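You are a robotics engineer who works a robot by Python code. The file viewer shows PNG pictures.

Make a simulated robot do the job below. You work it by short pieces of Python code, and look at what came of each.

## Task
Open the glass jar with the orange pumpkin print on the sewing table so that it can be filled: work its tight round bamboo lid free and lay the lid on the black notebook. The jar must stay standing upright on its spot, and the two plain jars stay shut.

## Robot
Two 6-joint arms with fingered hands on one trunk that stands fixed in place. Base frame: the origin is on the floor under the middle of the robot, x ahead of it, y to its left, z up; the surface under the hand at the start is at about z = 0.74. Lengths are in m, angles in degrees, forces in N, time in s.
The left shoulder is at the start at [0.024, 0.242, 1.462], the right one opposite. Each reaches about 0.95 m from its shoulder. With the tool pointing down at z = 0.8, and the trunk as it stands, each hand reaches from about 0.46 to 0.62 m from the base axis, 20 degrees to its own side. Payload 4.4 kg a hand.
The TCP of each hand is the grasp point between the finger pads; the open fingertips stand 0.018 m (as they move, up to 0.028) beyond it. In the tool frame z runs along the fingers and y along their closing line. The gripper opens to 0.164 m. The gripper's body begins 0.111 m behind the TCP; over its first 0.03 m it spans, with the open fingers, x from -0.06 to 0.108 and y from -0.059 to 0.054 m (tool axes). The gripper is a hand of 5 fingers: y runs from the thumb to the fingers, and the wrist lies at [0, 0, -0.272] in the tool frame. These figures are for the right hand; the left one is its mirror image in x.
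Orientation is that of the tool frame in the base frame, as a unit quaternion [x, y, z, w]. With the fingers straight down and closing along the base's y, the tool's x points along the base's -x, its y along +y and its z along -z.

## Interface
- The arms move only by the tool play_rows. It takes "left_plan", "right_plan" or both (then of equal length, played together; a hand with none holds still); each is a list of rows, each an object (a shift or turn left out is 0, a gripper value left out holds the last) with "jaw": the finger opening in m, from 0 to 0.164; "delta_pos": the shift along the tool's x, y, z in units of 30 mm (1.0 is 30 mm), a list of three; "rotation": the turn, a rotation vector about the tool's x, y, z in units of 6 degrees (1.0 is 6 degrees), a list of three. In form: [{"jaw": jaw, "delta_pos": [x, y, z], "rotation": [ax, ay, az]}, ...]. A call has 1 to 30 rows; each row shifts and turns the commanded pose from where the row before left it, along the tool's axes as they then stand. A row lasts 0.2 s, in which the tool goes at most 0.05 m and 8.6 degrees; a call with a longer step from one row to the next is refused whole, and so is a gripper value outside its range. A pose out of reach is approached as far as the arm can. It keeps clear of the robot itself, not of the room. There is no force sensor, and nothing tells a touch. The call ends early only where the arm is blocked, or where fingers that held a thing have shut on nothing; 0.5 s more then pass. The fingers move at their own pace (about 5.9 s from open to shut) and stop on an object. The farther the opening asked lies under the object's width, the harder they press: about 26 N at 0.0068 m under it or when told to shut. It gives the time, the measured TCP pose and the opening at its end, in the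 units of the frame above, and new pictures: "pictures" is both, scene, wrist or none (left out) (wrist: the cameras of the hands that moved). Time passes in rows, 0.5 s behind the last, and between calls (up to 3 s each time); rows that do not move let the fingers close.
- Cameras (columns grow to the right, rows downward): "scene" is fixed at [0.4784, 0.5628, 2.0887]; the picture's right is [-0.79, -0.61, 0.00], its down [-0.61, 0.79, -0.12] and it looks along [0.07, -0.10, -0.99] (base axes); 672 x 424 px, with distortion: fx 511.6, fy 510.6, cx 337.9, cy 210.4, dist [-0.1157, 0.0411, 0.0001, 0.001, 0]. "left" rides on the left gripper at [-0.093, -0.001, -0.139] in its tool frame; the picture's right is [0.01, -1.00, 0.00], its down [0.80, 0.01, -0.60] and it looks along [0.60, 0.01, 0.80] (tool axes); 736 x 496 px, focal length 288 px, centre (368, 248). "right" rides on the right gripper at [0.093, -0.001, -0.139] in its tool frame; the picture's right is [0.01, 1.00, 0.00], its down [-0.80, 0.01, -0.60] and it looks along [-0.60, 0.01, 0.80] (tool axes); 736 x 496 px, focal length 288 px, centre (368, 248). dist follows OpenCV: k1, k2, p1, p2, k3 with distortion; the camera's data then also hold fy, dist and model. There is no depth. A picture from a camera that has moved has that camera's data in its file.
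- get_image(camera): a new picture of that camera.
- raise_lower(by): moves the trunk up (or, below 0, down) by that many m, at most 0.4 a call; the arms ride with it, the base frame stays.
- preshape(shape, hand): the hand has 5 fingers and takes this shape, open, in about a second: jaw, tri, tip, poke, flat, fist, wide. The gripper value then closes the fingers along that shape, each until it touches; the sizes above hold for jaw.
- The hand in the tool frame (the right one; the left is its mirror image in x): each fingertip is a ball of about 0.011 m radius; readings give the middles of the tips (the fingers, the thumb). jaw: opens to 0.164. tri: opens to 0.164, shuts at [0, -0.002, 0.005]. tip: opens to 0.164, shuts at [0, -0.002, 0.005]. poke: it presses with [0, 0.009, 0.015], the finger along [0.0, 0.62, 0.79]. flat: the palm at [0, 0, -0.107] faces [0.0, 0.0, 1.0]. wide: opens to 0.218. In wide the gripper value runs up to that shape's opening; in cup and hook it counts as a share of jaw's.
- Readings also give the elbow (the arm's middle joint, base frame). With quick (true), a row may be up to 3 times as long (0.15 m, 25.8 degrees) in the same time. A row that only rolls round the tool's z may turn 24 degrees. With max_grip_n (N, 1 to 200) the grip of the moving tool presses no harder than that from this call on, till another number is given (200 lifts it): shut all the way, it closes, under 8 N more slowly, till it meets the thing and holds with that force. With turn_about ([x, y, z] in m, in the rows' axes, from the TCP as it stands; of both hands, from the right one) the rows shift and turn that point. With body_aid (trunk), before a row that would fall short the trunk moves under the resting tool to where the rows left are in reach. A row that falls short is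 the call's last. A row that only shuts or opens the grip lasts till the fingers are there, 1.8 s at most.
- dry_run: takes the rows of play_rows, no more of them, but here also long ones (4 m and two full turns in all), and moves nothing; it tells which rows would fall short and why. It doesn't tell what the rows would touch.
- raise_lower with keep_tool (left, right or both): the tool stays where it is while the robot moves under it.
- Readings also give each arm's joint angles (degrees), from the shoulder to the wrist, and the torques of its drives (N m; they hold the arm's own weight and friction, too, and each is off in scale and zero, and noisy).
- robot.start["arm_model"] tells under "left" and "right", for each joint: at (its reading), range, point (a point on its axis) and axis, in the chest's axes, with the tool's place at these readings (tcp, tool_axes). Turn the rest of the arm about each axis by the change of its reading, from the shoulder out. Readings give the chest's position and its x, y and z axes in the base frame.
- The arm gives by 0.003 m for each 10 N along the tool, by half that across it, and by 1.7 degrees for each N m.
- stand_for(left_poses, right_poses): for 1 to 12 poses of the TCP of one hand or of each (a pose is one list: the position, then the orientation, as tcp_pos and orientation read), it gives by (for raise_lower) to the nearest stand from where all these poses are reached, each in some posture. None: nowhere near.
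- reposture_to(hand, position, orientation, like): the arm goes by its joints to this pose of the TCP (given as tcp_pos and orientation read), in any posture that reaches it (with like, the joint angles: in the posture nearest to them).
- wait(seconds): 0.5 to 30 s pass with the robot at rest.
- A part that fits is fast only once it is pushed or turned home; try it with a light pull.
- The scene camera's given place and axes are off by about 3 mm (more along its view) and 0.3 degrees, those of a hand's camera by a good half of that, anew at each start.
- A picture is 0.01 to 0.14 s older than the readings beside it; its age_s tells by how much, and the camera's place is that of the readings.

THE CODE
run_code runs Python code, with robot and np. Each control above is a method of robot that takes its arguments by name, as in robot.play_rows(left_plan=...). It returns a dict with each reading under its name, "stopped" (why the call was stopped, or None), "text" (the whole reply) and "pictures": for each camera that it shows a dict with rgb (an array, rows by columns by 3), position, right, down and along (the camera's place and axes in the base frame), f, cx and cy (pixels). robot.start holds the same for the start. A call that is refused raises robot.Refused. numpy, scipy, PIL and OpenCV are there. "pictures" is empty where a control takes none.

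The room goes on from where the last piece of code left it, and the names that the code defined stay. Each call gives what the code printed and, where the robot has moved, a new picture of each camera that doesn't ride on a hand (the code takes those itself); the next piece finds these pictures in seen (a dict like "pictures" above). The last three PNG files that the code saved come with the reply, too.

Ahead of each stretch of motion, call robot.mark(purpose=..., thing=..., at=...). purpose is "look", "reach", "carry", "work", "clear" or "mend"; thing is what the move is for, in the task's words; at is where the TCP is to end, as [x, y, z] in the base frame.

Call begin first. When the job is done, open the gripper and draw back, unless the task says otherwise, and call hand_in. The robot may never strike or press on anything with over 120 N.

Request:
begin()

```text
The code runs in /workdir/runs/start0.
time_s: 0.0
left_tcp_pos: [0.3821, 0.4102, 1.1216]
left_orientation: [0.0, 1.0, -0.001, 0.0]
left_gripper_width: 0.1642
left_shape: jaw
left_fingertips: [[-0.0429, 0.0934, 0.0054], [-0.0138, 0.0929, 0.0071], [0.0141, 0.0931, 0.0059], [0.0435, 0.0932, 0.0053], [0.0005, -0.0967, 0.0032]]
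left_joint angles: [9.5, 56.7, 0.0, 120.6, -115.1, 114.1, -59.4]
left_joint torques: [8.65, 13.15, -0.04, 2.22, -0.09, 0.09, -0.05]
left_elbow: [0.0999, 0.5349, 1.2742]
right_tcp_pos: [0.6035, 0.0116, 1.1308]
right_orientation: [0.001, 1.0, 0.0, -0.001]
right_gripper_width: 0.164
right_shape: jaw
right_fingertips: [[0.0435, 0.0929, 0.0067], [0.014, 0.0925, 0.0069], [-0.0139, 0.0928, 0.0063], [-0.0424, 0.0931, 0.007], [-0.0007, -0.0957, 0.0044]]
right_joint angles: [57.9, -11.4, 0.0, 62.8, 1.1, -116.5, -65.5]
right_joint torques: [15.97, 0.08, 0.52, 10.5, 0.33, 0.14, 0.23]
right_elbow: [0.3212, -0.12, 1.2886]
trunk travel left (down, up): [-0.713, 0.029]
chest position: [0.0086, 0.005, 1.461]
chest axes: [[1.0, 0.0, -0.0061], [0.0, 1.0, -0.0036], [0.0061, 0.0036, 1.0]]
at 0 s; pictures: scene
```

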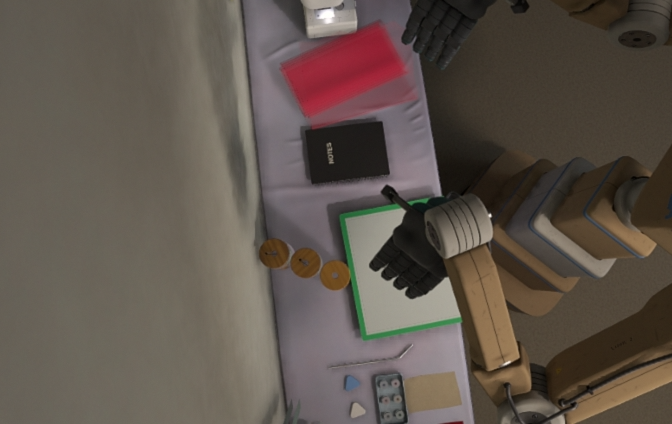

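```python
from PIL import Image
import cv2, json
S=robot.start
print({k:v for k,v in S.items() if k not in('pictures','text')})
pics={}
for c in ['scene','left','right']:
    r=robot.get_image(camera=c)
    p=r['pictures'][c]; pics[c]=p
    print(c,{k:v for k,v in p.items() if k!='rgb'})
    im=Image.fromarray(p['rgb']); im=im.resize((im.width*2,im.height*2),Image.LANCZOS); im.save(f'{c}0.png')
```

```text
{'stopped': None, 'time_s': 0.0, 'left_tcp_pos': [0.3821, 0.4102, 1.1216], 'left_orientation': [0.0, 1.0, -0.001, 0.0], 'left_gripper_width': 0.1642, 'left_shape': 'jaw', 'left_fingertips': [[-0.0429, 0.0934, 0.0054], [-0.0138, 0.0929, 0.0071], [0.0141, 0.0931, 0.0059], [0.0435, 0.0932, 0.0053], [0.0005, -0.0967, 0.0032]], 'left_joint angles': [9.5, 56.7, 0.0, 120.6, -115.1, 114.1, -59.4], 'left_joint torques': [8.65, 13.15, -0.04, 2.22, -0.09, 0.09, -0.05], 'left_elbow': [0.0999, 0.5349, 1.2742], 'right_tcp_pos': [0.6035, 0.0116, 1.1308], 'right_orientation': [0.001, 1.0, 0.0, -0.001], 'right_gripper_width': 0.164, 'right_shape': 'jaw', 'right_fingertips': [[0.0435, 0.0929, 0.0067], [0.014, 0.0925, 0.0069], [-0.0139, 0.0928, 0.0063], [-0.0424, 0.0931, 0.007], [-0.0007, -0.0957, 0.0044]], 'right_joint angles': [57.9, -11.4, 0.0, 62.8, 1.1, -116.5, -65.5], 'right_joint torques': [15.97, 0.08, 0.52, 10.5, 0.33, 0.14, 0.23], 'right_elbow': [0.3212, -0.12, 1.2886], 'trunk travel left (down, up)': [-0.713, 0.029], 'chest position': [0.0086, 0.005, 1.461], 'chest axes': [[1.0, 0.0, -0.0061], [0.0, 1.0, -0.0036], [0.0061, 0.0036, 1.0]], 'arm_model': {'left': {'at': [9.54, 56.72, 0.0, 120.6, -115.08, 114.1, -59.39], 'range': [[-66.0, 170.0], [-23.0, 147.0], [0.0, 0.0], [2.0, 144.0], [-164.0, 164.0], [-115.0, 115.0], [-172.0, 172.0]], 'point': [[0.0113, 0.1652, 0.0017], [0.0148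, 0.237, 0.0023], [0.0287, 0.3256, -0.0544], [0.0916, 0.5307, -0.1817], [0.1921, 0.5032, -0.1502], [0.3655, 0.3995, -0.0584], [0.3661, 0.3998, -0.1134]], 'axis': [[0.0018, -0.9543, -0.2989], [0.9852, -0.0496, 0.1641], [0.0, 0.0, 0.0], [0.1104, -0.5484, -0.8289], [-0.7813, 0.4676, -0.4134], [0.5095, 0.8604, 0.0101], [-0.0099, -0.0059, 0.9999]], 'slides': [False, False, False, False, False, False, False], 'tcp': [0.3682, 0.4011, -0.3304], 'tool_axes': [[-1.0, 0.0005, -0.0099], [0.0005, 1.0, 0.0059], [0.0099, 0.0059, -0.9999]]}, 'right': {'at': [57.91, -11.39, 0.0, 62.79, 1.13, -116.52, -65.5], 'range': [[-66.0, 170.0], [-23.0, 147.0], [0.0, 0.0], [2.0, 144.0], [-164.0, 164.0], [-115.0, 115.0], [-172.0, 172.0]], 'point': [[0.0113, -0.1757, 0.0005], [0.0293, -0.2447, 0.0099], [0.1086, -0.2107, -0.0518], [0.3098, -0.1235, -0.1706], [0.4075, -0.0799, -0.1502], [0.5873, 0.0016, -0.0487], [0.5879, 0.0019, -0.1037]], 'axis': [[-0.0017, -0.9564, 0.2921], [-0.5264, -0.2475, -0.8135], [0.0, 0.0, 0.0], [0.4052, -0.9141, 0.0159], [0.8099, 0.367, 0.4576], [0.4134, -0.9105, -0.0016], [0.0106, 0.0066, -0.9999]], 'slides': [False, False, False, False, False, False, False], 'tcp': [0.5902, 0.0034, -0.3206], 'tool_axes': [[-0.9999, 0.0015, -0.0106], [0.0014, 1.0, 0.0066], [0.0106, 0.0066, -0.9999]]}}}
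scene {'position': array([0.4784, 0.5628, 2.0887]), 'right': array([-0.791 , -0.6118,  0.    ]), 'down': array([-0.6073,  0.7852, -0.121 ]), 'along': array([ 0.074 , -0.0957, -0.9927]), 'f': 511.6, 'cx': 337.9, 'cy': 210.4, 'fy': 510.6, 'dist': array([-1.157e-01,  4.110e-02,  1.000e-04,  1.000e-03,  0.000e+00]), 'model': 'radial', 'age_s': 0.066}
left {'position': array([0.4738, 0.4075, 1.2602]), 'right': array([-0.0115, -0.9999,  0.0013]), 'down': array([-0.7987,  0.01  ,  0.6017]), 'along': array([-0.6017,  0.0058, -0.7987]), 'f': 287.9, 'cx': 368.0, 'cy': 248.0, 'age_s': 0.054}
right {'position': array([0.5107, 0.0109, 1.2687]), 'right': array([-0.0108,  0.9999, -0.0015]), 'down': array([0.8015, 0.0096, 0.5978]), 'along': array([ 0.5978,  0.0052, -0.8016]), 'f': 287.9, 'cx': 368.0, 'cy': 248.0, 'age_s': 0.027}
at 0 s; pictures: scene0.png, left0.png, right0.png
```

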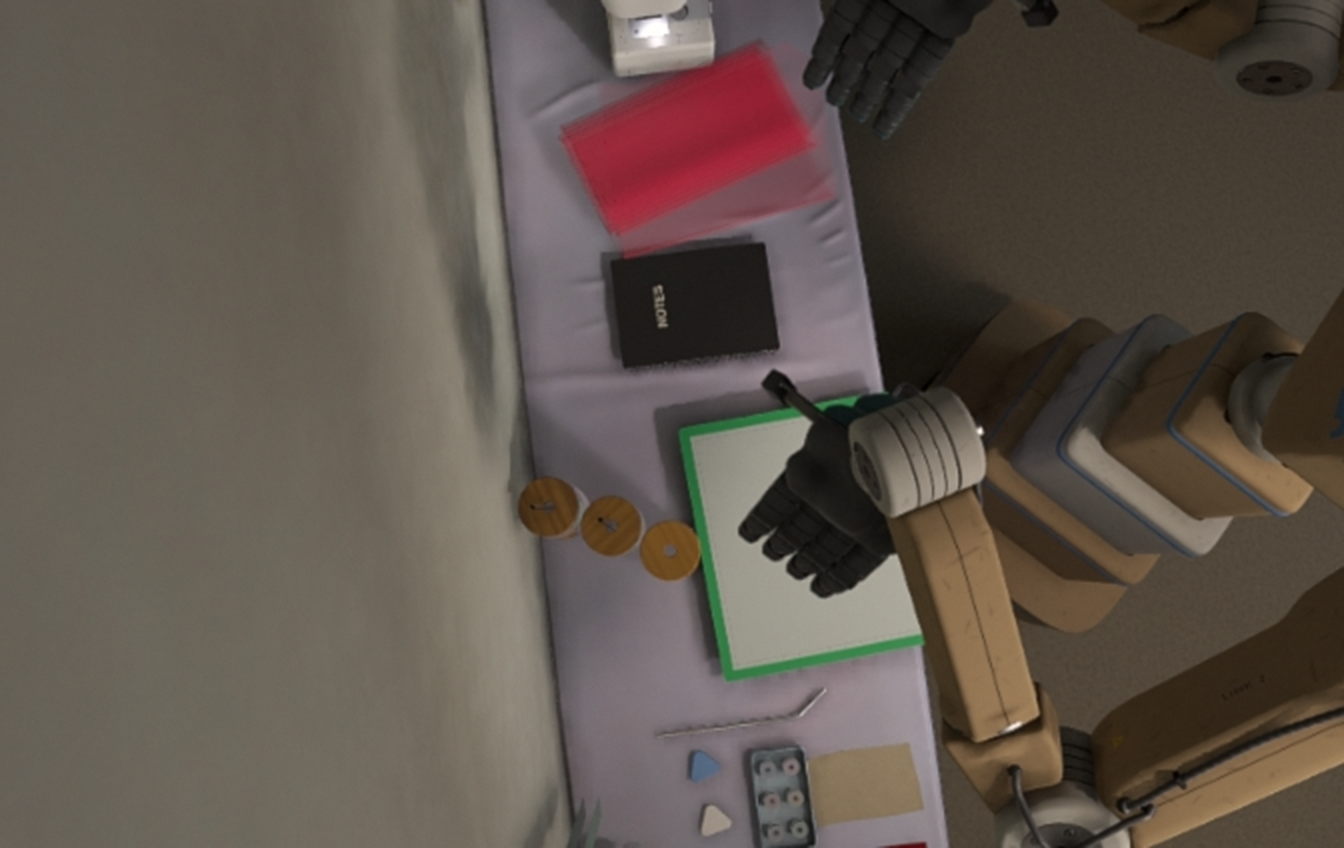

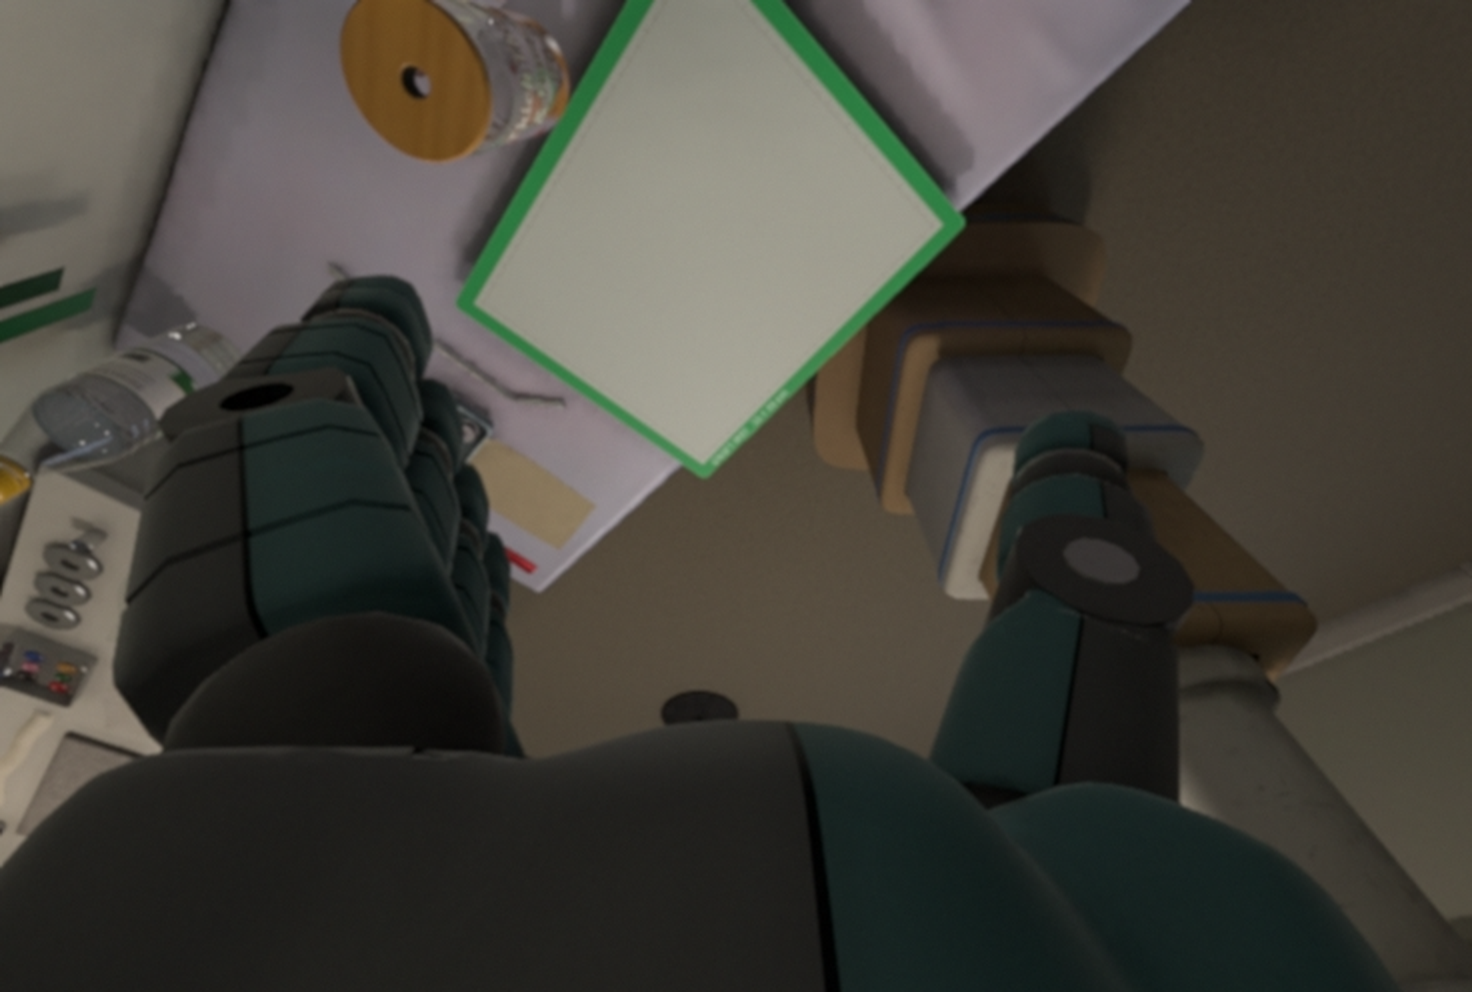

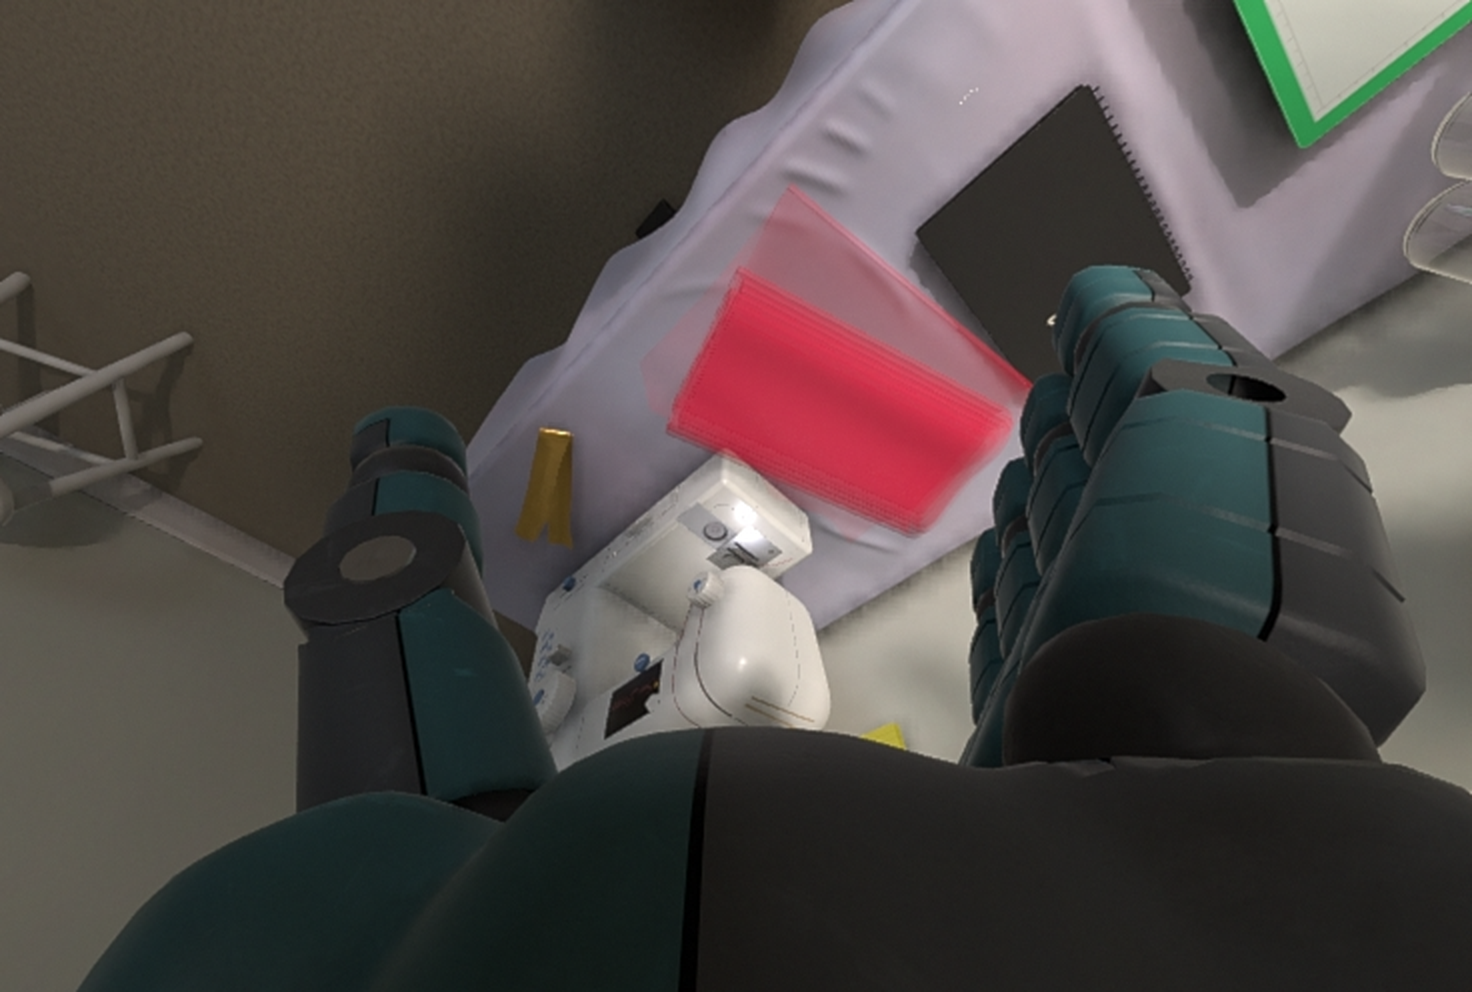

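```python
def crop(p,box,s,name):
    im=Image.fromarray(p['rgb']).crop(box); im=im.resize((im.width*s,im.height*s),Image.BICUBIC); im.save(name)
crop(pics['scene'],(240,190,400,350),7,'a.png')
crop(pics['left'],(150,0,330,110),7,'b.png')
crop(pics['right'],(556,0,736,160),6,'c.png')
```

```text
at 0 s; pictures: a.png, b.png, c.png
```

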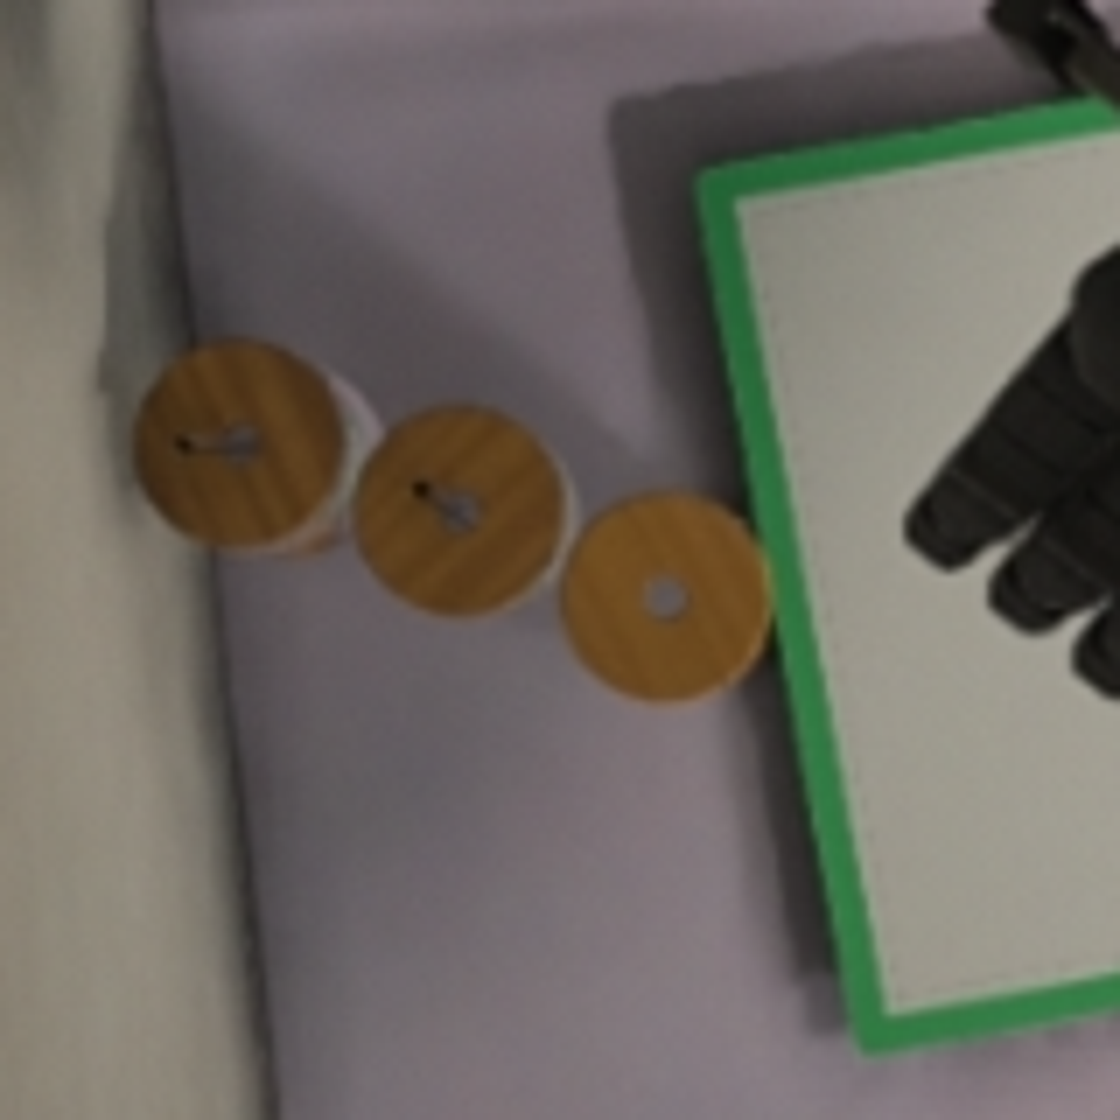

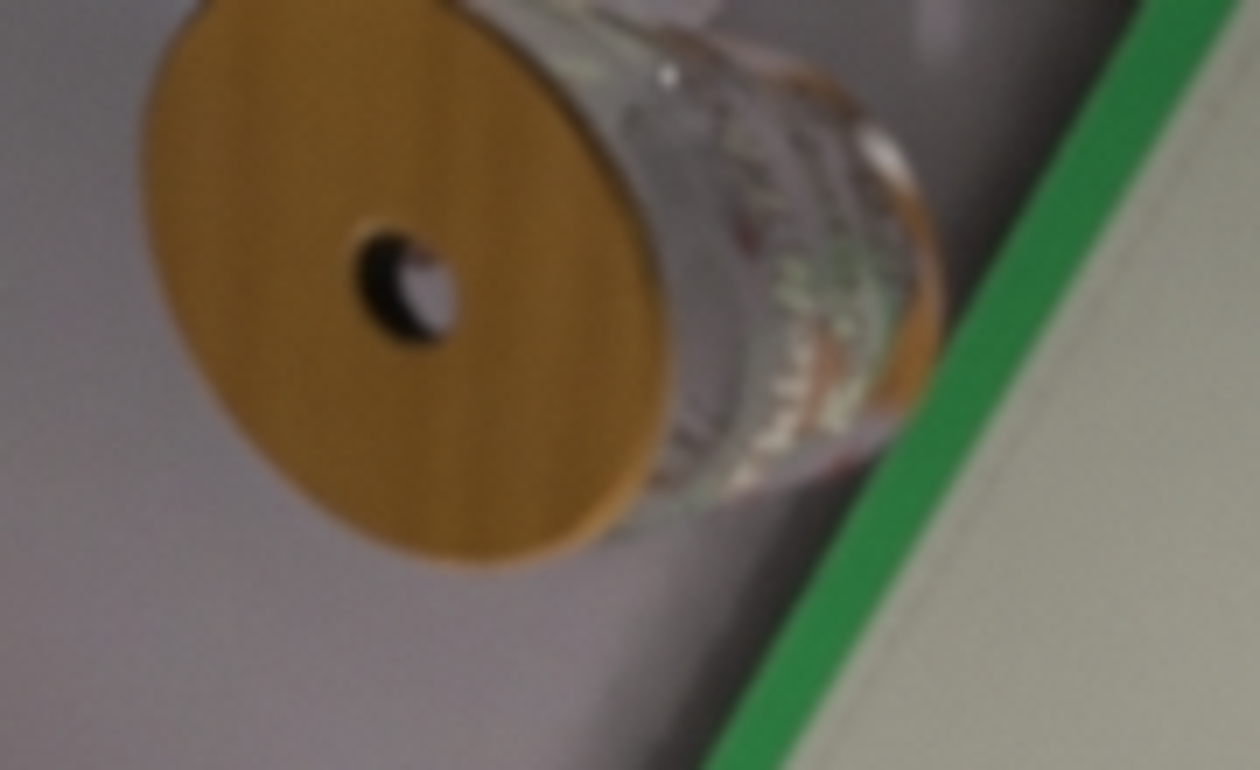

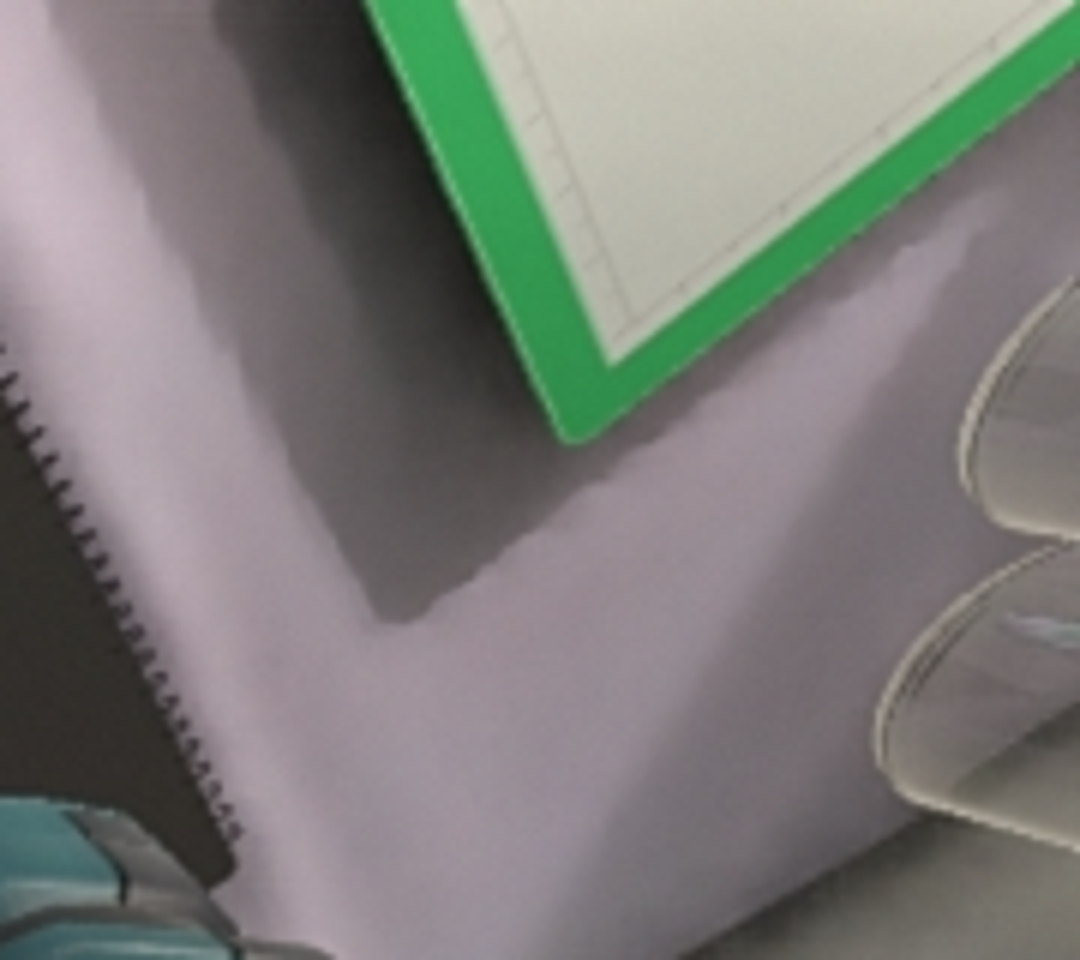

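```python
def ray(p,u,v):
    if 'dist' in p:
        K=np.array([[p['f'],0,p['cx']],[0,p['fy'],p['cy']],[0,0,1]])
        x,y=cv2.undistortPoints(np.array([[[u,v]]],float),K,np.array(p['dist']))[0,0]
    else:
        x,y=(u-p['cx'])/p['f'],(v-p['cy'])/p['f']
    d=x*np.array(p['right'])+y*np.array(p['down'])+np.array(p['along'])
    return np.array(p['position']),d/np.linalg.norm(d)
def proj(p,X):
    X=np.atleast_2d(X)-np.array(p['position'])
    c=np.stack([X@p['right'],X@p['down'],X@p['along']],1)
    if 'dist' in p:
        K=np.array([[p['f'],0,p['cx']],[0,p['fy'],p['cy']],[0,0,1]])
        return cv2.projectPoints(c,np.zeros(3),np.zeros(3),K,np.array(p['dist']))[0][:,0]
    return np.stack([c[:,0]/c[:,2]*p['f']+p['cx'],c[:,1]/c[:,2]*p['f']+p['cy']],1)
def onz(p,u,v,z):
    o,d=ray(p,u,v); return o+d*(z-o[2])/d[2]
def tri(*obs):
    A=np.zeros((3,3));b=np.zeros(3);R=[]
    for p,u,v in obs:
        o,d=ray(p,u,v);M=np.eye(3)-np.outer(d,d);A+=M;b+=M@o;R.append((o,M))
    X=np.linalg.solve(A,b)
    return X,[round(float(np.linalg.norm(M@(X-o))),4) for o,M in R]
np.set_printoptions(precision=4,suppress=True)
sc,L,Rr=pics['scene'],pics['left'],pics['right']
print('lid',tri((sc,240+666/7,190+597/7),(L,150+407/7,289/7)))
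print('board far-left',tri((sc,240+866/7,190+1057/7),(L,457/2,303/2)))
print('board far-right',tri((sc,240+697/7,190+172/7),(Rr,556+570/6,447/6)))
print('board near-left',tri((sc,924/2,644/2),(L,705/2,478/2)))
print('nb near-left',tri((sc,779/2,349/2),(Rr,1088/2,85/2)))
print('nb near-right',tri((sc,765/2,242/2),(Rr,917/2,233/2)))
print('nb far-left',tri((sc,624/2,367/2),(Rr,1191/2,290/2)))
print('paper',tri((sc,909/2,743/2),(L,595/2,507/2)))
print('paper',tri((sc,923/2,810/2),(L,560/2,548/2)))
for z in [0.86,0.88,0.9]:
    print(z,[onz(sc,240+u/7,190+v/7,z) for u,v in [(666,597),(460,511),(239,443)]])
```

```text
lid (array([0.4734, 0.5715, 0.8961]), [0.0061, 0.0061])
board far-left (array([0.312 , 0.6588, 0.749 ]), [0.0065, 0.0065])
board far-right (array([0.5618, 0.4409, 0.7597]), [0.0055, 0.0055])
board near-left (array([0.1495, 0.4561, 0.7913]), [0.0156, 0.0156])
nb near-left (array([0.5238, 0.2718, 0.7432]), [0.005, 0.005])
nb near-right (array([0.6281, 0.1651, 0.7405]), [0.0052, 0.0052])
nb far-left (array([0.6722, 0.4192, 0.7443]), [0.0053, 0.0053])
paper (array([0.0796, 0.5758, 0.749 ]), [0.007, 0.007])
paper (array([0.0083, 0.6332, 0.737 ]), [0.0081, 0.0081])
0.86 [array([0.4796, 0.572 , 0.86  ]), array([0.5532, 0.592 , 0.86  ]), array([0.6275, 0.6203, 0.86  ])]
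0.88 [array([0.4796, 0.5719, 0.88  ]), array([0.552 , 0.5915, 0.88  ]), array([0.6251, 0.6193, 0.88  ])]
0.9 [array([0.4795, 0.5717, 0.9   ]), array([0.5508, 0.5911, 0.9   ]), array([0.6227, 0.6184, 0.9   ])]
at 0 s; pictures: none, as the robot has not moved
```

```python
from scipy.spatial.transform import Rotation as Rot
def frame(z,y):
    z=np.array(z,float);z/=np.linalg.norm(z);y=np.array(y,float);y-=z*(y@z);y/=np.linalg.norm(y)
    return np.stack([np.cross(y,z),y,z],1)
def pose(p,R): return [float(x) for x in p]+[float(x) for x in Rot.from_matrix(R).as_quat()]
J=np.array([0.472,0.572,0.0])
def dirv(az,el): 
    az,el=np.radians([az,el]);return np.array([np.cos(az)*np.cos(el),np.sin(az)*np.cos(el),np.sin(el)])
for az in [45,60,75,90,105]:
  for el in [0,-15,-30,-60]:
    R=frame(dirv(az,el),dirv(az-90,0))
    try:
        r=robot.stand_for(right_poses=[pose(J+[0,0,0.82],R)])
        print(az,el,r['text'][:200].replace('\n',' | '))
    except Exception as e: print(az,el,'err',e)
```

```text
45 0 by: None
45 -15 by: None
45 -30 by: None
45 -60 by: None
60 0 by: None
60 -15 by: None
60 -30 by: None
60 -60 by: None
75 0 by: None
75 -15 by: None
75 -30 by: None
75 -60 by: None
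90 0 by: None
90 -15 by: None
90 -30 by: None
90 -60 by: None
105 0 by: None
105 -15 by: None
105 -30 by: None
105 -60 by: None
at 0 s; pictures: scene
```

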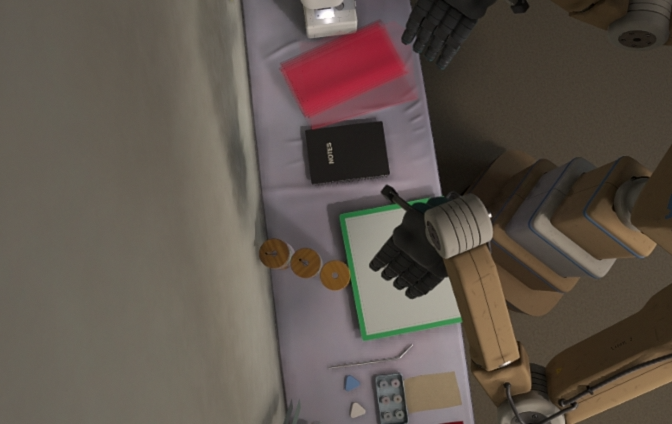

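```python
from scipy.optimize import least_squares, minimize
AM=S['arm_model']
def fk(hand,q,chest=None,full=False):
    m=AM[hand]; R=np.eye(3); t=np.zeros(3); pts=[]
    for i in range(7):
        ax=np.array(m['axis'][i]); p=np.array(m['point'][i])
        pts.append(R@p+t)
        if np.linalg.norm(ax)<0.5: continue
        Ri=Rot.from_rotvec(ax/np.linalg.norm(ax)*np.radians(q[i]-m['at'][i])).as_matrix()
        t=t+R@(p-Ri@p); R=R@Ri
    P=R@np.array(m['tcp'])+t; T=R@np.array(m['tool_axes']).T
    cp,ca=chest if chest else (np.array(S['chest position']),np.array(S['chest axes']).T)
    if full: return cp+ca@P,ca@T,[cp+ca@p for p in pts]
    return cp+ca@P,ca@T
for h in ['left','right']: print(fk(h,AM[h]['at'],full=True))
rg=np.array(AM['right']['range'])
rng=np.random.default_rng(0)
best=[]
for k in range(10):
    q0=rng.uniform(rg[:,0],rg[:,1])
    r=minimize(lambda q:np.linalg.norm(fk('right',q)[0][:2]-J[:2]),q0,bounds=rg)
    print(round(r.fun,3),r.x.round(0),fk('right',r.x)[0],fk('right',r.x)[1][:,2])
import time
for p in [(0.45,0.3,0.85),(0.45,0.4,0.85),(0.45,0.45,0.85),(0.45,0.5,0.85),(0.46,0.53,0.85)]:
  for az in [60,75,90]:
   for el in [0,-20]:
    t=time.time();r=robot.stand_for(right_poses=[pose(p,frame(dirv(az,el),dirv(az-90,0)))])
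    print(p,az,el,r['text'][:100],round(time.time()-t,1))
```

```text
(array([0.3748, 0.4049, 1.1269]), array([[-1.0001,  0.0005,  0.0038],
       [ 0.0005,  1.    ,  0.0023],
       [-0.0038,  0.0023, -1.    ]]), [array([0.0199, 0.1702, 1.462 ]), array([0.0234, 0.242 , 1.4624]), array([0.037 , 0.3304, 1.4053]), array([0.0991, 0.535 , 1.2768]), array([0.1998, 0.5077, 1.3078]), array([0.3737, 0.4043, 1.3989]), array([0.374 , 0.4044, 1.3439])])
(array([0.5968, 0.0072, 1.1368]), array([[-1.    ,  0.0014,  0.0045],
       [ 0.0015,  1.    ,  0.003 ],
       [-0.0045,  0.003 , -1.    ]]), [array([ 0.0199, -0.1707,  1.4621]), array([ 0.038 , -0.2397,  1.4716]), array([ 0.1169, -0.2059,  1.4093]), array([ 0.3174, -0.1191,  1.289 ]), array([ 0.4152, -0.0754,  1.3086]), array([0.5956, 0.0064, 1.4087]), array([0.5959, 0.0065, 1.3537])])
0.011 [132. -23.   0.   7.  79. -27.  37.] [0.469  0.5615 1.7278] [ 0.2716  0.9624 -0.    ]
0.011 [ 132.  -23.    0.    7. -101.   27. -160.] [0.469  0.5614 1.728 ] [ 0.2715  0.9624 -0.0002]
0.011 [ 132.  -23.    0.    7. -101.   27. -162.] [0.469  0.5614 1.728 ] [ 0.2714  0.9625 -0.0001]
0.606 [ 32. 147.   0. 144.  85.  40. 169.] [ 0.2875 -0.0055  1.6706] [ 0.3038  0.9527 -0.0003]
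0.011 [ 132.  -23.    0.    7. -101.   27.    9.] [0.469  0.5614 1.7282] [0.2722 0.9622 0.0005]
0.011 [ 132.  -23.    0.    7. -101.   27.  -75.] [0.469  0.5614 1.728 ] [0.2715 0.9624 0.0001]
0.011 [ 132.  -23.    0.    7. -101.   27. -143.] [0.469  0.5614 1.7279] [ 0.2714  0.9625 -0.0002]
0.606 [  32.  147.    0.  144.  -94.  -40. -120.] [ 0.2883 -0.0057  1.6702] [0.3026 0.9531 0.0031]
0.606 [  32.  147.    0.  144.  -95.  -40. -141.] [ 0.2879 -0.0056  1.6698] [ 0.3038  0.9527 -0.0013]
0.011 [ 132.  -23.    0.    7.   79.  -27. -136.] [0.469  0.5615 1.7278] [0.2718 0.9623 0.0002]
(0.45, 0.3, 0.85) 60 0 by: None 0.1
(0.45, 0.3, 0.85) 60 -20 by: None 0.1
(0.45, 0.3, 0.85) 75 0 by: None 0.1
(0.45, 0.3, 0.85) 75 -20 by: None 0.1
(0.45, 0.3, 0.85) 90 0 by: None 0.1
(0.45, 0.3, 0.85) 90 -20 by: None 0.1
(0.45, 0.4, 0.85) 60 0 by: None 0.1
(0.45, 0.4, 0.85) 60 -20 by: None 0.1
(0.45, 0.4, 0.85) 75 0 by: None 0.1
(0.45, 0.4, 0.85) 75 -20 by: None 0.1
(0.45, 0.4, 0.85) 90 0 by: None 0.1
(0.45, 0.4, 0.85) 90 -20 by: None 0.1
(0.45, 0.45, 0.85) 60 0 by: None 0.1
(0.45, 0.45, 0.85) 60 -20 by: None 0.1
(0.45, 0.45, 0.85) 75 0 by: None 0.1
(0.45, 0.45, 0.85) 75 -20 by: None 0.1
(0.45, 0.45, 0.85) 90 0 by: None 0.1
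(0.45, 0.45, 0.85) 90 -20 by: None 0.1
(0.45, 0.5, 0.85) 60 0 by: None 0.1
(0.45, 0.5, 0.85) 60 -20 by: None 0.1
(0.45, 0.5, 0.85) 75 0 by: None 0.1
(0.45, 0.5, 0.85) 75 -20 by: None 0.1
(0.45, 0.5, 0.85) 90 0 by: None 0.1
(0.45, 0.5, 0.85) 90 -20 by: None 0.1
(0.46, 0.53, 0.85) 60 0 by: None 0.1
(0.46, 0.53, 0.85) 60 -20 by: None 0.1
(0.46, 0.53, 0.85) 75 0 by: None 0.1
(0.46, 0.53, 0.85) 75 -20 by: None 0.1
(0.46, 0.53, 0.85) 90 0 by: None 0.1
(0.46, 0.53, 0.85) 90 -20 by: None 0.1
at 0 s; pictures: scene
```

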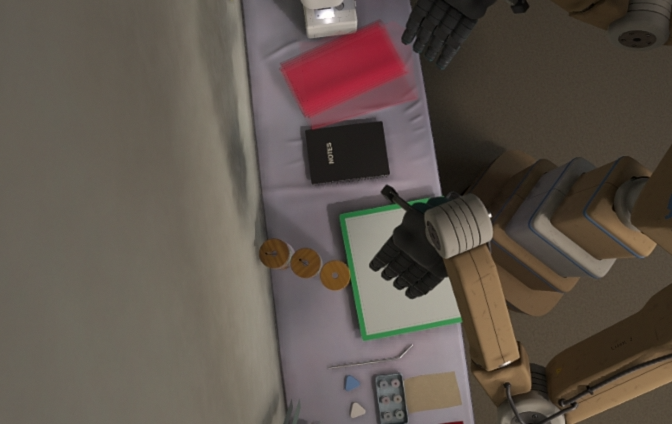

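```python
def sf(hand,p,R):
    r=robot.stand_for(**{hand+'_poses':[pose(p,R)]}); return r.get('by')
r=robot.stand_for(right_poses=[pose((0.6,0,0.85),frame((0,0,-1),(0,1,0)))]); print({k:v for k,v in r.items() if k!='pictures'})
t=time.time()
for p in [(0.5,0.1,0.85),(0.5,0.2,0.85),(0.47,0.3,0.85),(0.47,0.4,0.85),(0.47,0.5,0.85),(0.47,0.56,0.85),(0.65,0.29,0.77)]:
    out=[]
    for az in [30,60,80,100,120]:
        for el in [0,-20,-45,-89]:
            for roll in [0,90,180]:
                R=frame(dirv(az,el),dirv(az-90,0))@Rot.from_euler('z',roll,degrees=True).as_matrix()
                b=sf('right',p,R)
                if b is not None: out.append((az,el,roll,b))
    print(p,out,round(time.time()-t))
```

```text
{'stopped': None, 'text': 'by: None', 'by': None}
(0.5, 0.1, 0.85) [(80, 0, 0, -0.3), (80, 0, 90, -0.3), (80, 0, 180, -0.3), (80, -20, 0, -0.4), (80, -20, 90, -0.4), (80, -20, 180, -0.4), (100, 0, 0, -0.4), (100, 0, 90, -0.4), (100, 0, 180, -0.4), (100, -20, 0, -0.3), (100, -20, 90, -0.3), (100, -20, 180, -0.3), (100, -45, 0, -0.3), (100, -45, 90, -0.3), (100, -45, 180, -0.3), (120, 0, 0, -0.6), (120, 0, 90, -0.6), (120, 0, 180, -0.6), (120, -20, 0, -0.5), (120, -20, 90, -0.5), (120, -20, 180, -0.5), (120, -45, 0, -0.2), (120, -45, 90, -0.2), (120, -45, 180, -0.2)] 8
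(0.5, 0.2, 0.85) [(100, 0, 0, -0.6), (100, 0, 90, -0.6), (100, 0, 180, -0.6), (100, -20, 0, -0.5), (100, -20, 90, -0.5), (100, -20, 180, -0.5), (120, 0, 0, -0.7), (120, 0, 90, -0.7), (120, 0, 180, -0.7), (120, -20, 0, -0.6), (120, -20, 90, -0.6), (120, -20, 180, -0.6)] 15
(0.47, 0.3, 0.85) [] 23
(0.47, 0.4, 0.85) [] 31
(0.47, 0.5, 0.85) [] 38
(0.47, 0.56, 0.85) [] 45
(0.65, 0.29, 0.77) [(100, 0, 0, -0.7), (100, 0, 90, -0.7), (100, 0, 180, -0.7), (100, -20, 0, -0.7), (100, -20, 90, -0.7), (100, -20, 180, -0.7)] 52
at 0 s; pictures: scene
```

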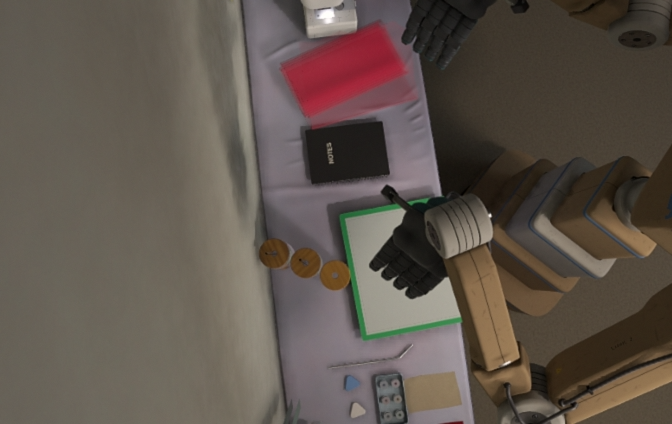

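```python
from scipy.spatial.transform import Slerp
cmd={'P':np.array(S['left_tcp_pos']),'R':Rot.from_quat(S['left_orientation']).as_matrix()}
def rows_from(poses,jaws=None,start=None):
    P,R=(cmd['P'],cmd['R']) if start is None else start; rows=[]
    for i,(p,r) in enumerate(poses):
        row={'delta_pos':[float(x) for x in R.T@(p-P)/0.03],'rotation':[float(x) for x in np.degrees(Rot.from_matrix(R.T@r).as_rotvec())/6]}
        if jaws is not None and jaws[i] is not None: row['jaw']=float(jaws[i])
        rows.append(row);P,R=p,r
    return rows
def ease(n): 
    t=np.arange(1,n+1)/n; return t*t*(3-2*t)
def path(P1,R1,n,ctrl=None,start=None):
    P0,R0=(cmd['P'],cmd['R']) if start is None else start
    sl=Slerp([0,1],Rot.from_matrix([R0,R1])); P1=np.array(P1,float); out=[]
    for s in ease(n):
        p=P0+(P1-P0)*s if ctrl is None else (1-s)**2*P0+2*s*(1-s)*np.array(ctrl)+s*s*P1
        out.append((p,sl(min(s,1)).as_matrix()))
    return out
log=[]
def show(r):
    for k in ['stopped','time_s','left_tcp_pos','left_orientation','left_gripper_width','left_fingertips','left_joint angles','left_joint torques']: print(k,r.get(k))
    Rm=Rot.from_quat(r['left_orientation']).as_matrix()
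    print('err tool mm',(cmd['R'].T@(np.array(r['left_tcp_pos'])-cmd['P'])*1000).round(1),'deg',np.degrees(Rot.from_matrix(cmd['R'].T@Rm).as_rotvec()).round(2))
def play(poses,jaws=None,**kw):
    r=robot.play_rows(left_plan=rows_from(poses,jaws),pictures='wrist',**kw)
    cmd['P'],cmd['R']=poses[-1]; log.append(r); show(r); return r
def save(p,name,s=2):
    im=Image.fromarray(p['rgb']); im.resize((im.width*s,im.height*s),Image.LANCZOS).save(name)
Rg=frame((0,0,-1),dirv(140,0))
print([onz(L,150+407/7,289/7,z) for z in (0.88,0.89,0.9)])
pl=path([0.467,0.572,1.01],Rg,11,ctrl=[0.455,0.55,1.07])
print(robot.dry_run(left_plan=rows_from(pl,[0.11]*len(pl)))['text'])
for p in [(0.467,0.572,0.9),(0.467,0.572,0.96),(0.625,0.285,0.96),(0.625,0.285,0.77),(0.645,0.29,0.77)]: print(p,sf('left',p,Rg))
```

```text
[array([0.4671, 0.5785, 0.88  ]), array([0.4672, 0.574 , 0.89  ]), array([0.4674, 0.5695, 0.9   ])]
every row is in reach
left fingertips at the last pose, as now bent (base frame): [[0.421, 0.663, 1.006], [0.403, 0.64, 1.006], [0.385, 0.619, 1.006], [0.366, 0.597, 1.006], [0.539, 0.507, 1.009]]
(0.467, 0.572, 0.9) -0.3
(0.467, 0.572, 0.96) -0.2
(0.625, 0.285, 0.96) -0.1
(0.625, 0.285, 0.77) -0.3
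(0.645, 0.29, 0.77) -0.3
at 0 s; pictures: scene
```

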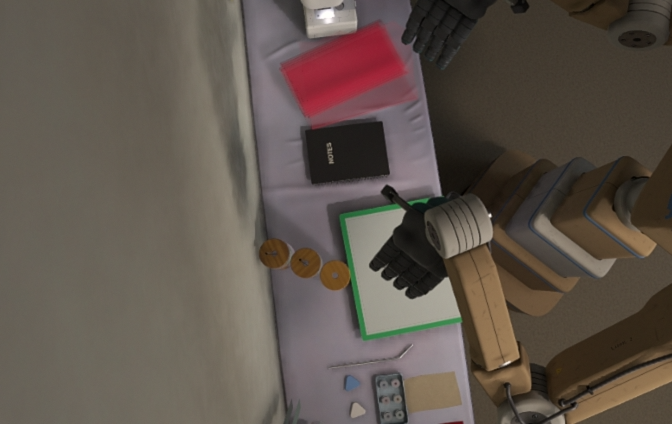

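```python
rgl=np.array(AM['left']['range']); rgl[2]=[-1e-3,1e-3]
def ik(P,R,dz=0,q0=None,chest=None):
    ch=chest or (np.array(S['chest position'])+[0.007,0.005,-0.005+dz],np.array(S['chest axes']).T)
    def f(q):
        p,r=fk('left',q,ch); return np.r_[(p-P)*10,Rot.from_matrix(r.T@R).as_rotvec()]
    s=least_squares(f,np.array(AM['left']['at']) if q0 is None else q0,bounds=(rgl[:,0],rgl[:,1]))
    return s.x.round(1),round(float(np.linalg.norm(s.fun)),4)
for dz in [0,-0.05,-0.1,-0.2,-0.25,-0.3]:
    print('dz',dz)
    for p in [(0.467,0.572,1.01),(0.467,0.572,0.95),(0.467,0.572,0.89),(0.625,0.285,0.95),(0.625,0.285,0.85),(0.625,0.285,0.77),(0.645,0.29,0.77)]: print('  ',p,*ik(np.array(p),Rg,dz))
print(robot.dry_run(left_plan=rows_from(pl+[(np.array([0.467,0.572,0.89]),Rg),(np.array([0.467,0.572,0.96]),Rg),(np.array([0.625,0.285,0.96]),Rg)]))['text'])
```

```text
dz 0
   (0.467, 0.572, 1.01) [  16.    52.     0.    77.4 -129.2   97.1  -45.1] 0.0067
   (0.467, 0.572, 0.95) [  15.9   46.6    0.    70.5 -134.6   91.4  -49.4] 0.0056
   (0.467, 0.572, 0.89) [  17.2   41.8    0.    61.  -139.    84.3  -54. ] 0.0062
   (0.625, 0.285, 0.95) [  41.4   14.3    0.    54.2 -163.8   95.   -36.6] 0.0187
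   (0.625, 0.285, 0.85) [  47.3   12.5    0.    25.6 -163.4   72.5  -41.5] 0.0327
   (0.625, 0.285, 0.77) [  46.    10.7    0.    12.9 -161.8   50.1  -45.1] 0.173
   (0.645, 0.29, 0.77) [  46.8   10.8    0.    11.  -161.9   45.5  -45.4] 0.2456
dz -0.05
   (0.467, 0.572, 1.01) [  17.    56.6    0.    81.6 -124.2  101.1  -42. ] 0.0093
   (0.467, 0.572, 0.95) [  15.9   51.1    0.    76.4 -130.1   96.3  -45.8] 0.0064
   (0.467, 0.572, 0.89) [  16.    45.8    0.    69.1 -135.4   90.3  -50.1] 0.0056
   (0.625, 0.285, 0.95) [  42.1   15.4    0.    61.7 -163.2  102.8  -34.9] 0.0083
   (0.625, 0.285, 0.85) [  42.6   13.5    0.    43.3 -163.7   85.6  -38.7] 0.0322
   (0.625, 0.285, 0.77) [  49.5   11.6    0.    15.8 -163.5   62.7  -42.8] 0.0476
   (0.645, 0.29, 0.77) [  48.7   12.4    0.    17.  -161.5   59.6  -44.2] 0.1243
dz -0.1
   (0.467, 0.572, 1.01) [  18.7   61.3    0.    84.6 -119.   104.5  -39.2] 0.0128
   (0.467, 0.572, 0.95) [  16.7   55.7    0.    80.9 -125.2  100.3  -42.6] 0.0088
   (0.467, 0.572, 0.89) [  15.8   50.2    0.    75.4 -131.1   95.3  -46.5] 0.0063
   (0.625, 0.285, 0.95) [  43.7   18.     0.    66.7 -158.8  109.2  -33.2] 0.0394
   (0.625, 0.285, 0.85) [  41.4   14.4    0.    54.2 -163.8   95.   -36.6] 0.0193
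   (0.625, 0.285, 0.77) [  45.1   12.9    0.    33.5 -163.7   78.4  -40.2] 0.0321
   (0.645, 0.29, 0.77) [  49.8   13.5    0.    24.1 -162.5   72.3  -42.1] 0.044
dz -0.2
   (0.467, 0.572, 1.01) [  24.6   69.6    0.    86.9 -109.8  111.2  -35.4] 0.0228
   (0.467, 0.572, 0.95) [  20.8   64.8    0.    85.9 -115.2  107.3  -37.4] 0.0142
   (0.467, 0.572, 0.89) [  17.9   59.5    0.    83.5 -121.1  103.2  -40.3] 0.0115
   (0.625, 0.285, 0.95) [  44.6   24.2    0.    79.9 -147.6  115.   -27.1] 0.1804
   (0.625, 0.285, 0.85) [  43.7   18.     0.    66.7 -158.8  109.2  -33.2] 0.0394
   (0.625, 0.285, 0.77) [  41.5   14.7    0.    57.6 -163.9   98.3  -35.9] 0.0115
   (0.645, 0.29, 0.77) [  45.9   15.3    0.    49.2 -163.5   94.5  -37.2] 0.01
dz -0.25
   (0.467, 0.572, 1.01) [  28.2   73.6    0.    87.  -105.5  113.6  -34.2] 0.0428
   (0.467, 0.572, 0.95) [  24.    68.8    0.    86.8 -110.7  110.6  -35.7] 0.0201
   (0.467, 0.572, 0.89) [  20.2   63.9    0.    85.6 -116.1  106.6  -37.9] 0.0134
   (0.625, 0.285, 0.95) [  45.2   29.3    0.    85.1 -137.8  115.   -22.4] 0.2799
   (0.625, 0.285, 0.85) [  45.4   20.1    0.    71.7 -155.5  114.2  -31.1] 0.0607
   (0.625, 0.285, 0.77) [  42.7   16.2    0.    63.9 -162.   105.6  -34.3] 0.0141
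   (0.645, 0.29, 0.77) [  46.5   16.5    0.    56.5 -162.8  102.3  -35.7] 0.0025
dz -0.3
   (0.467, 0.572, 1.01) [  31.6   77.7    0.    86.9 -101.2  114.9  -33.1] 0.0813
   (0.467, 0.572, 0.95) [  27.5   72.7    0.    87.  -106.4  113.3  -34.4] 0.0369
   (0.467, 0.572, 0.89) [  23.3   68.1    0.    86.7 -111.6  110.   -36. ] 0.0183
   (0.625, 0.285, 0.95) [  47.2   33.9    0.    88.1 -129.7  115.   -18.2] 0.3536
   (0.625, 0.285, 0.85) [  44.6   24.2    0.    79.9 -147.6  115.   -27.1] 0.1804
   (0.625, 0.285, 0.77) [  44.5   18.7    0.    68.6 -157.7  111.6  -32.4] 0.042
   (0.645, 0.29, 0.77) [  48.1   19.     0.    61.5 -158.3  108.5  -34.1] 0.0379
every row is in reach
left fingertips at the last pose, as now bent (base frame): [[0.579, 0.376, 0.956], [0.56, 0.353, 0.956], [0.542, 0.332, 0.956], [0.523, 0.31, 0.956], [0.697, 0.22, 0.958]]
at 0 s; pictures: scene
```

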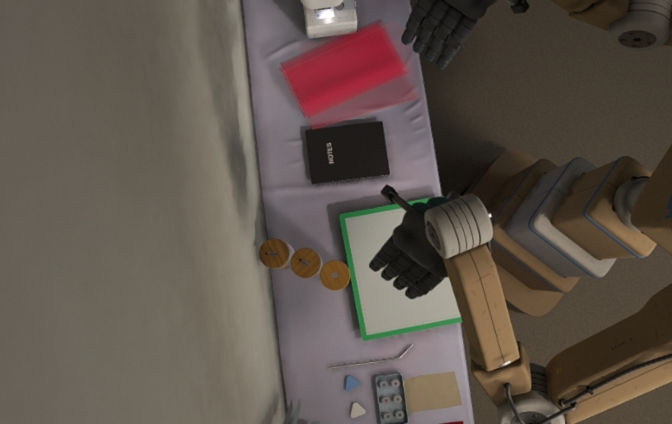

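```python
robot.mark(purpose='reach',thing='bamboo lid of the pumpkin jar',at=[0.467,0.572,0.90])
r1=play(pl,[0.10]*len(pl))
L1=r1['pictures']['left']; save(L1,'l1.png')
print({k:v for k,v in L1.items() if k!='rgb'})
```

```text
stopped None
time_s 3.4
left_tcp_pos [0.4633, 0.5704, 1.0134]
left_orientation [-0.42, 0.907, 0.001, -0.001]
left_gripper_width 0.0999
left_fingertips [[-0.0425, 0.0612, 0.0068], [-0.0143, 0.0609, 0.0071], [0.0138, 0.0614, 0.0073], [0.0423, 0.0609, 0.0071], [0.0009, -0.0643, 0.0037]]
left_joint angles [15.7, 52.3, 0.0, 78.7, -129.1, 97.8, -44.6]
left_joint torques [11.21, 17.65, -0.06, 3.65, 0.01, 0.12, -0.04]
err tool mm [ 3.6  1.8 -3.4] deg [-0.15  0.06  0.31]
{'position': array([0.5247, 0.639 , 1.1507]), 'right': array([ 0.756 , -0.6545, -0.0025]), 'down': array([-0.5222, -0.6055,  0.6006]), 'along': array([-0.3947, -0.4528, -0.7995]), 'f': 287.9, 'cx': 368.0, 'cy': 248.0, 'age_s': 0.027}
at 3 s; pictures: scene, l1.png
```

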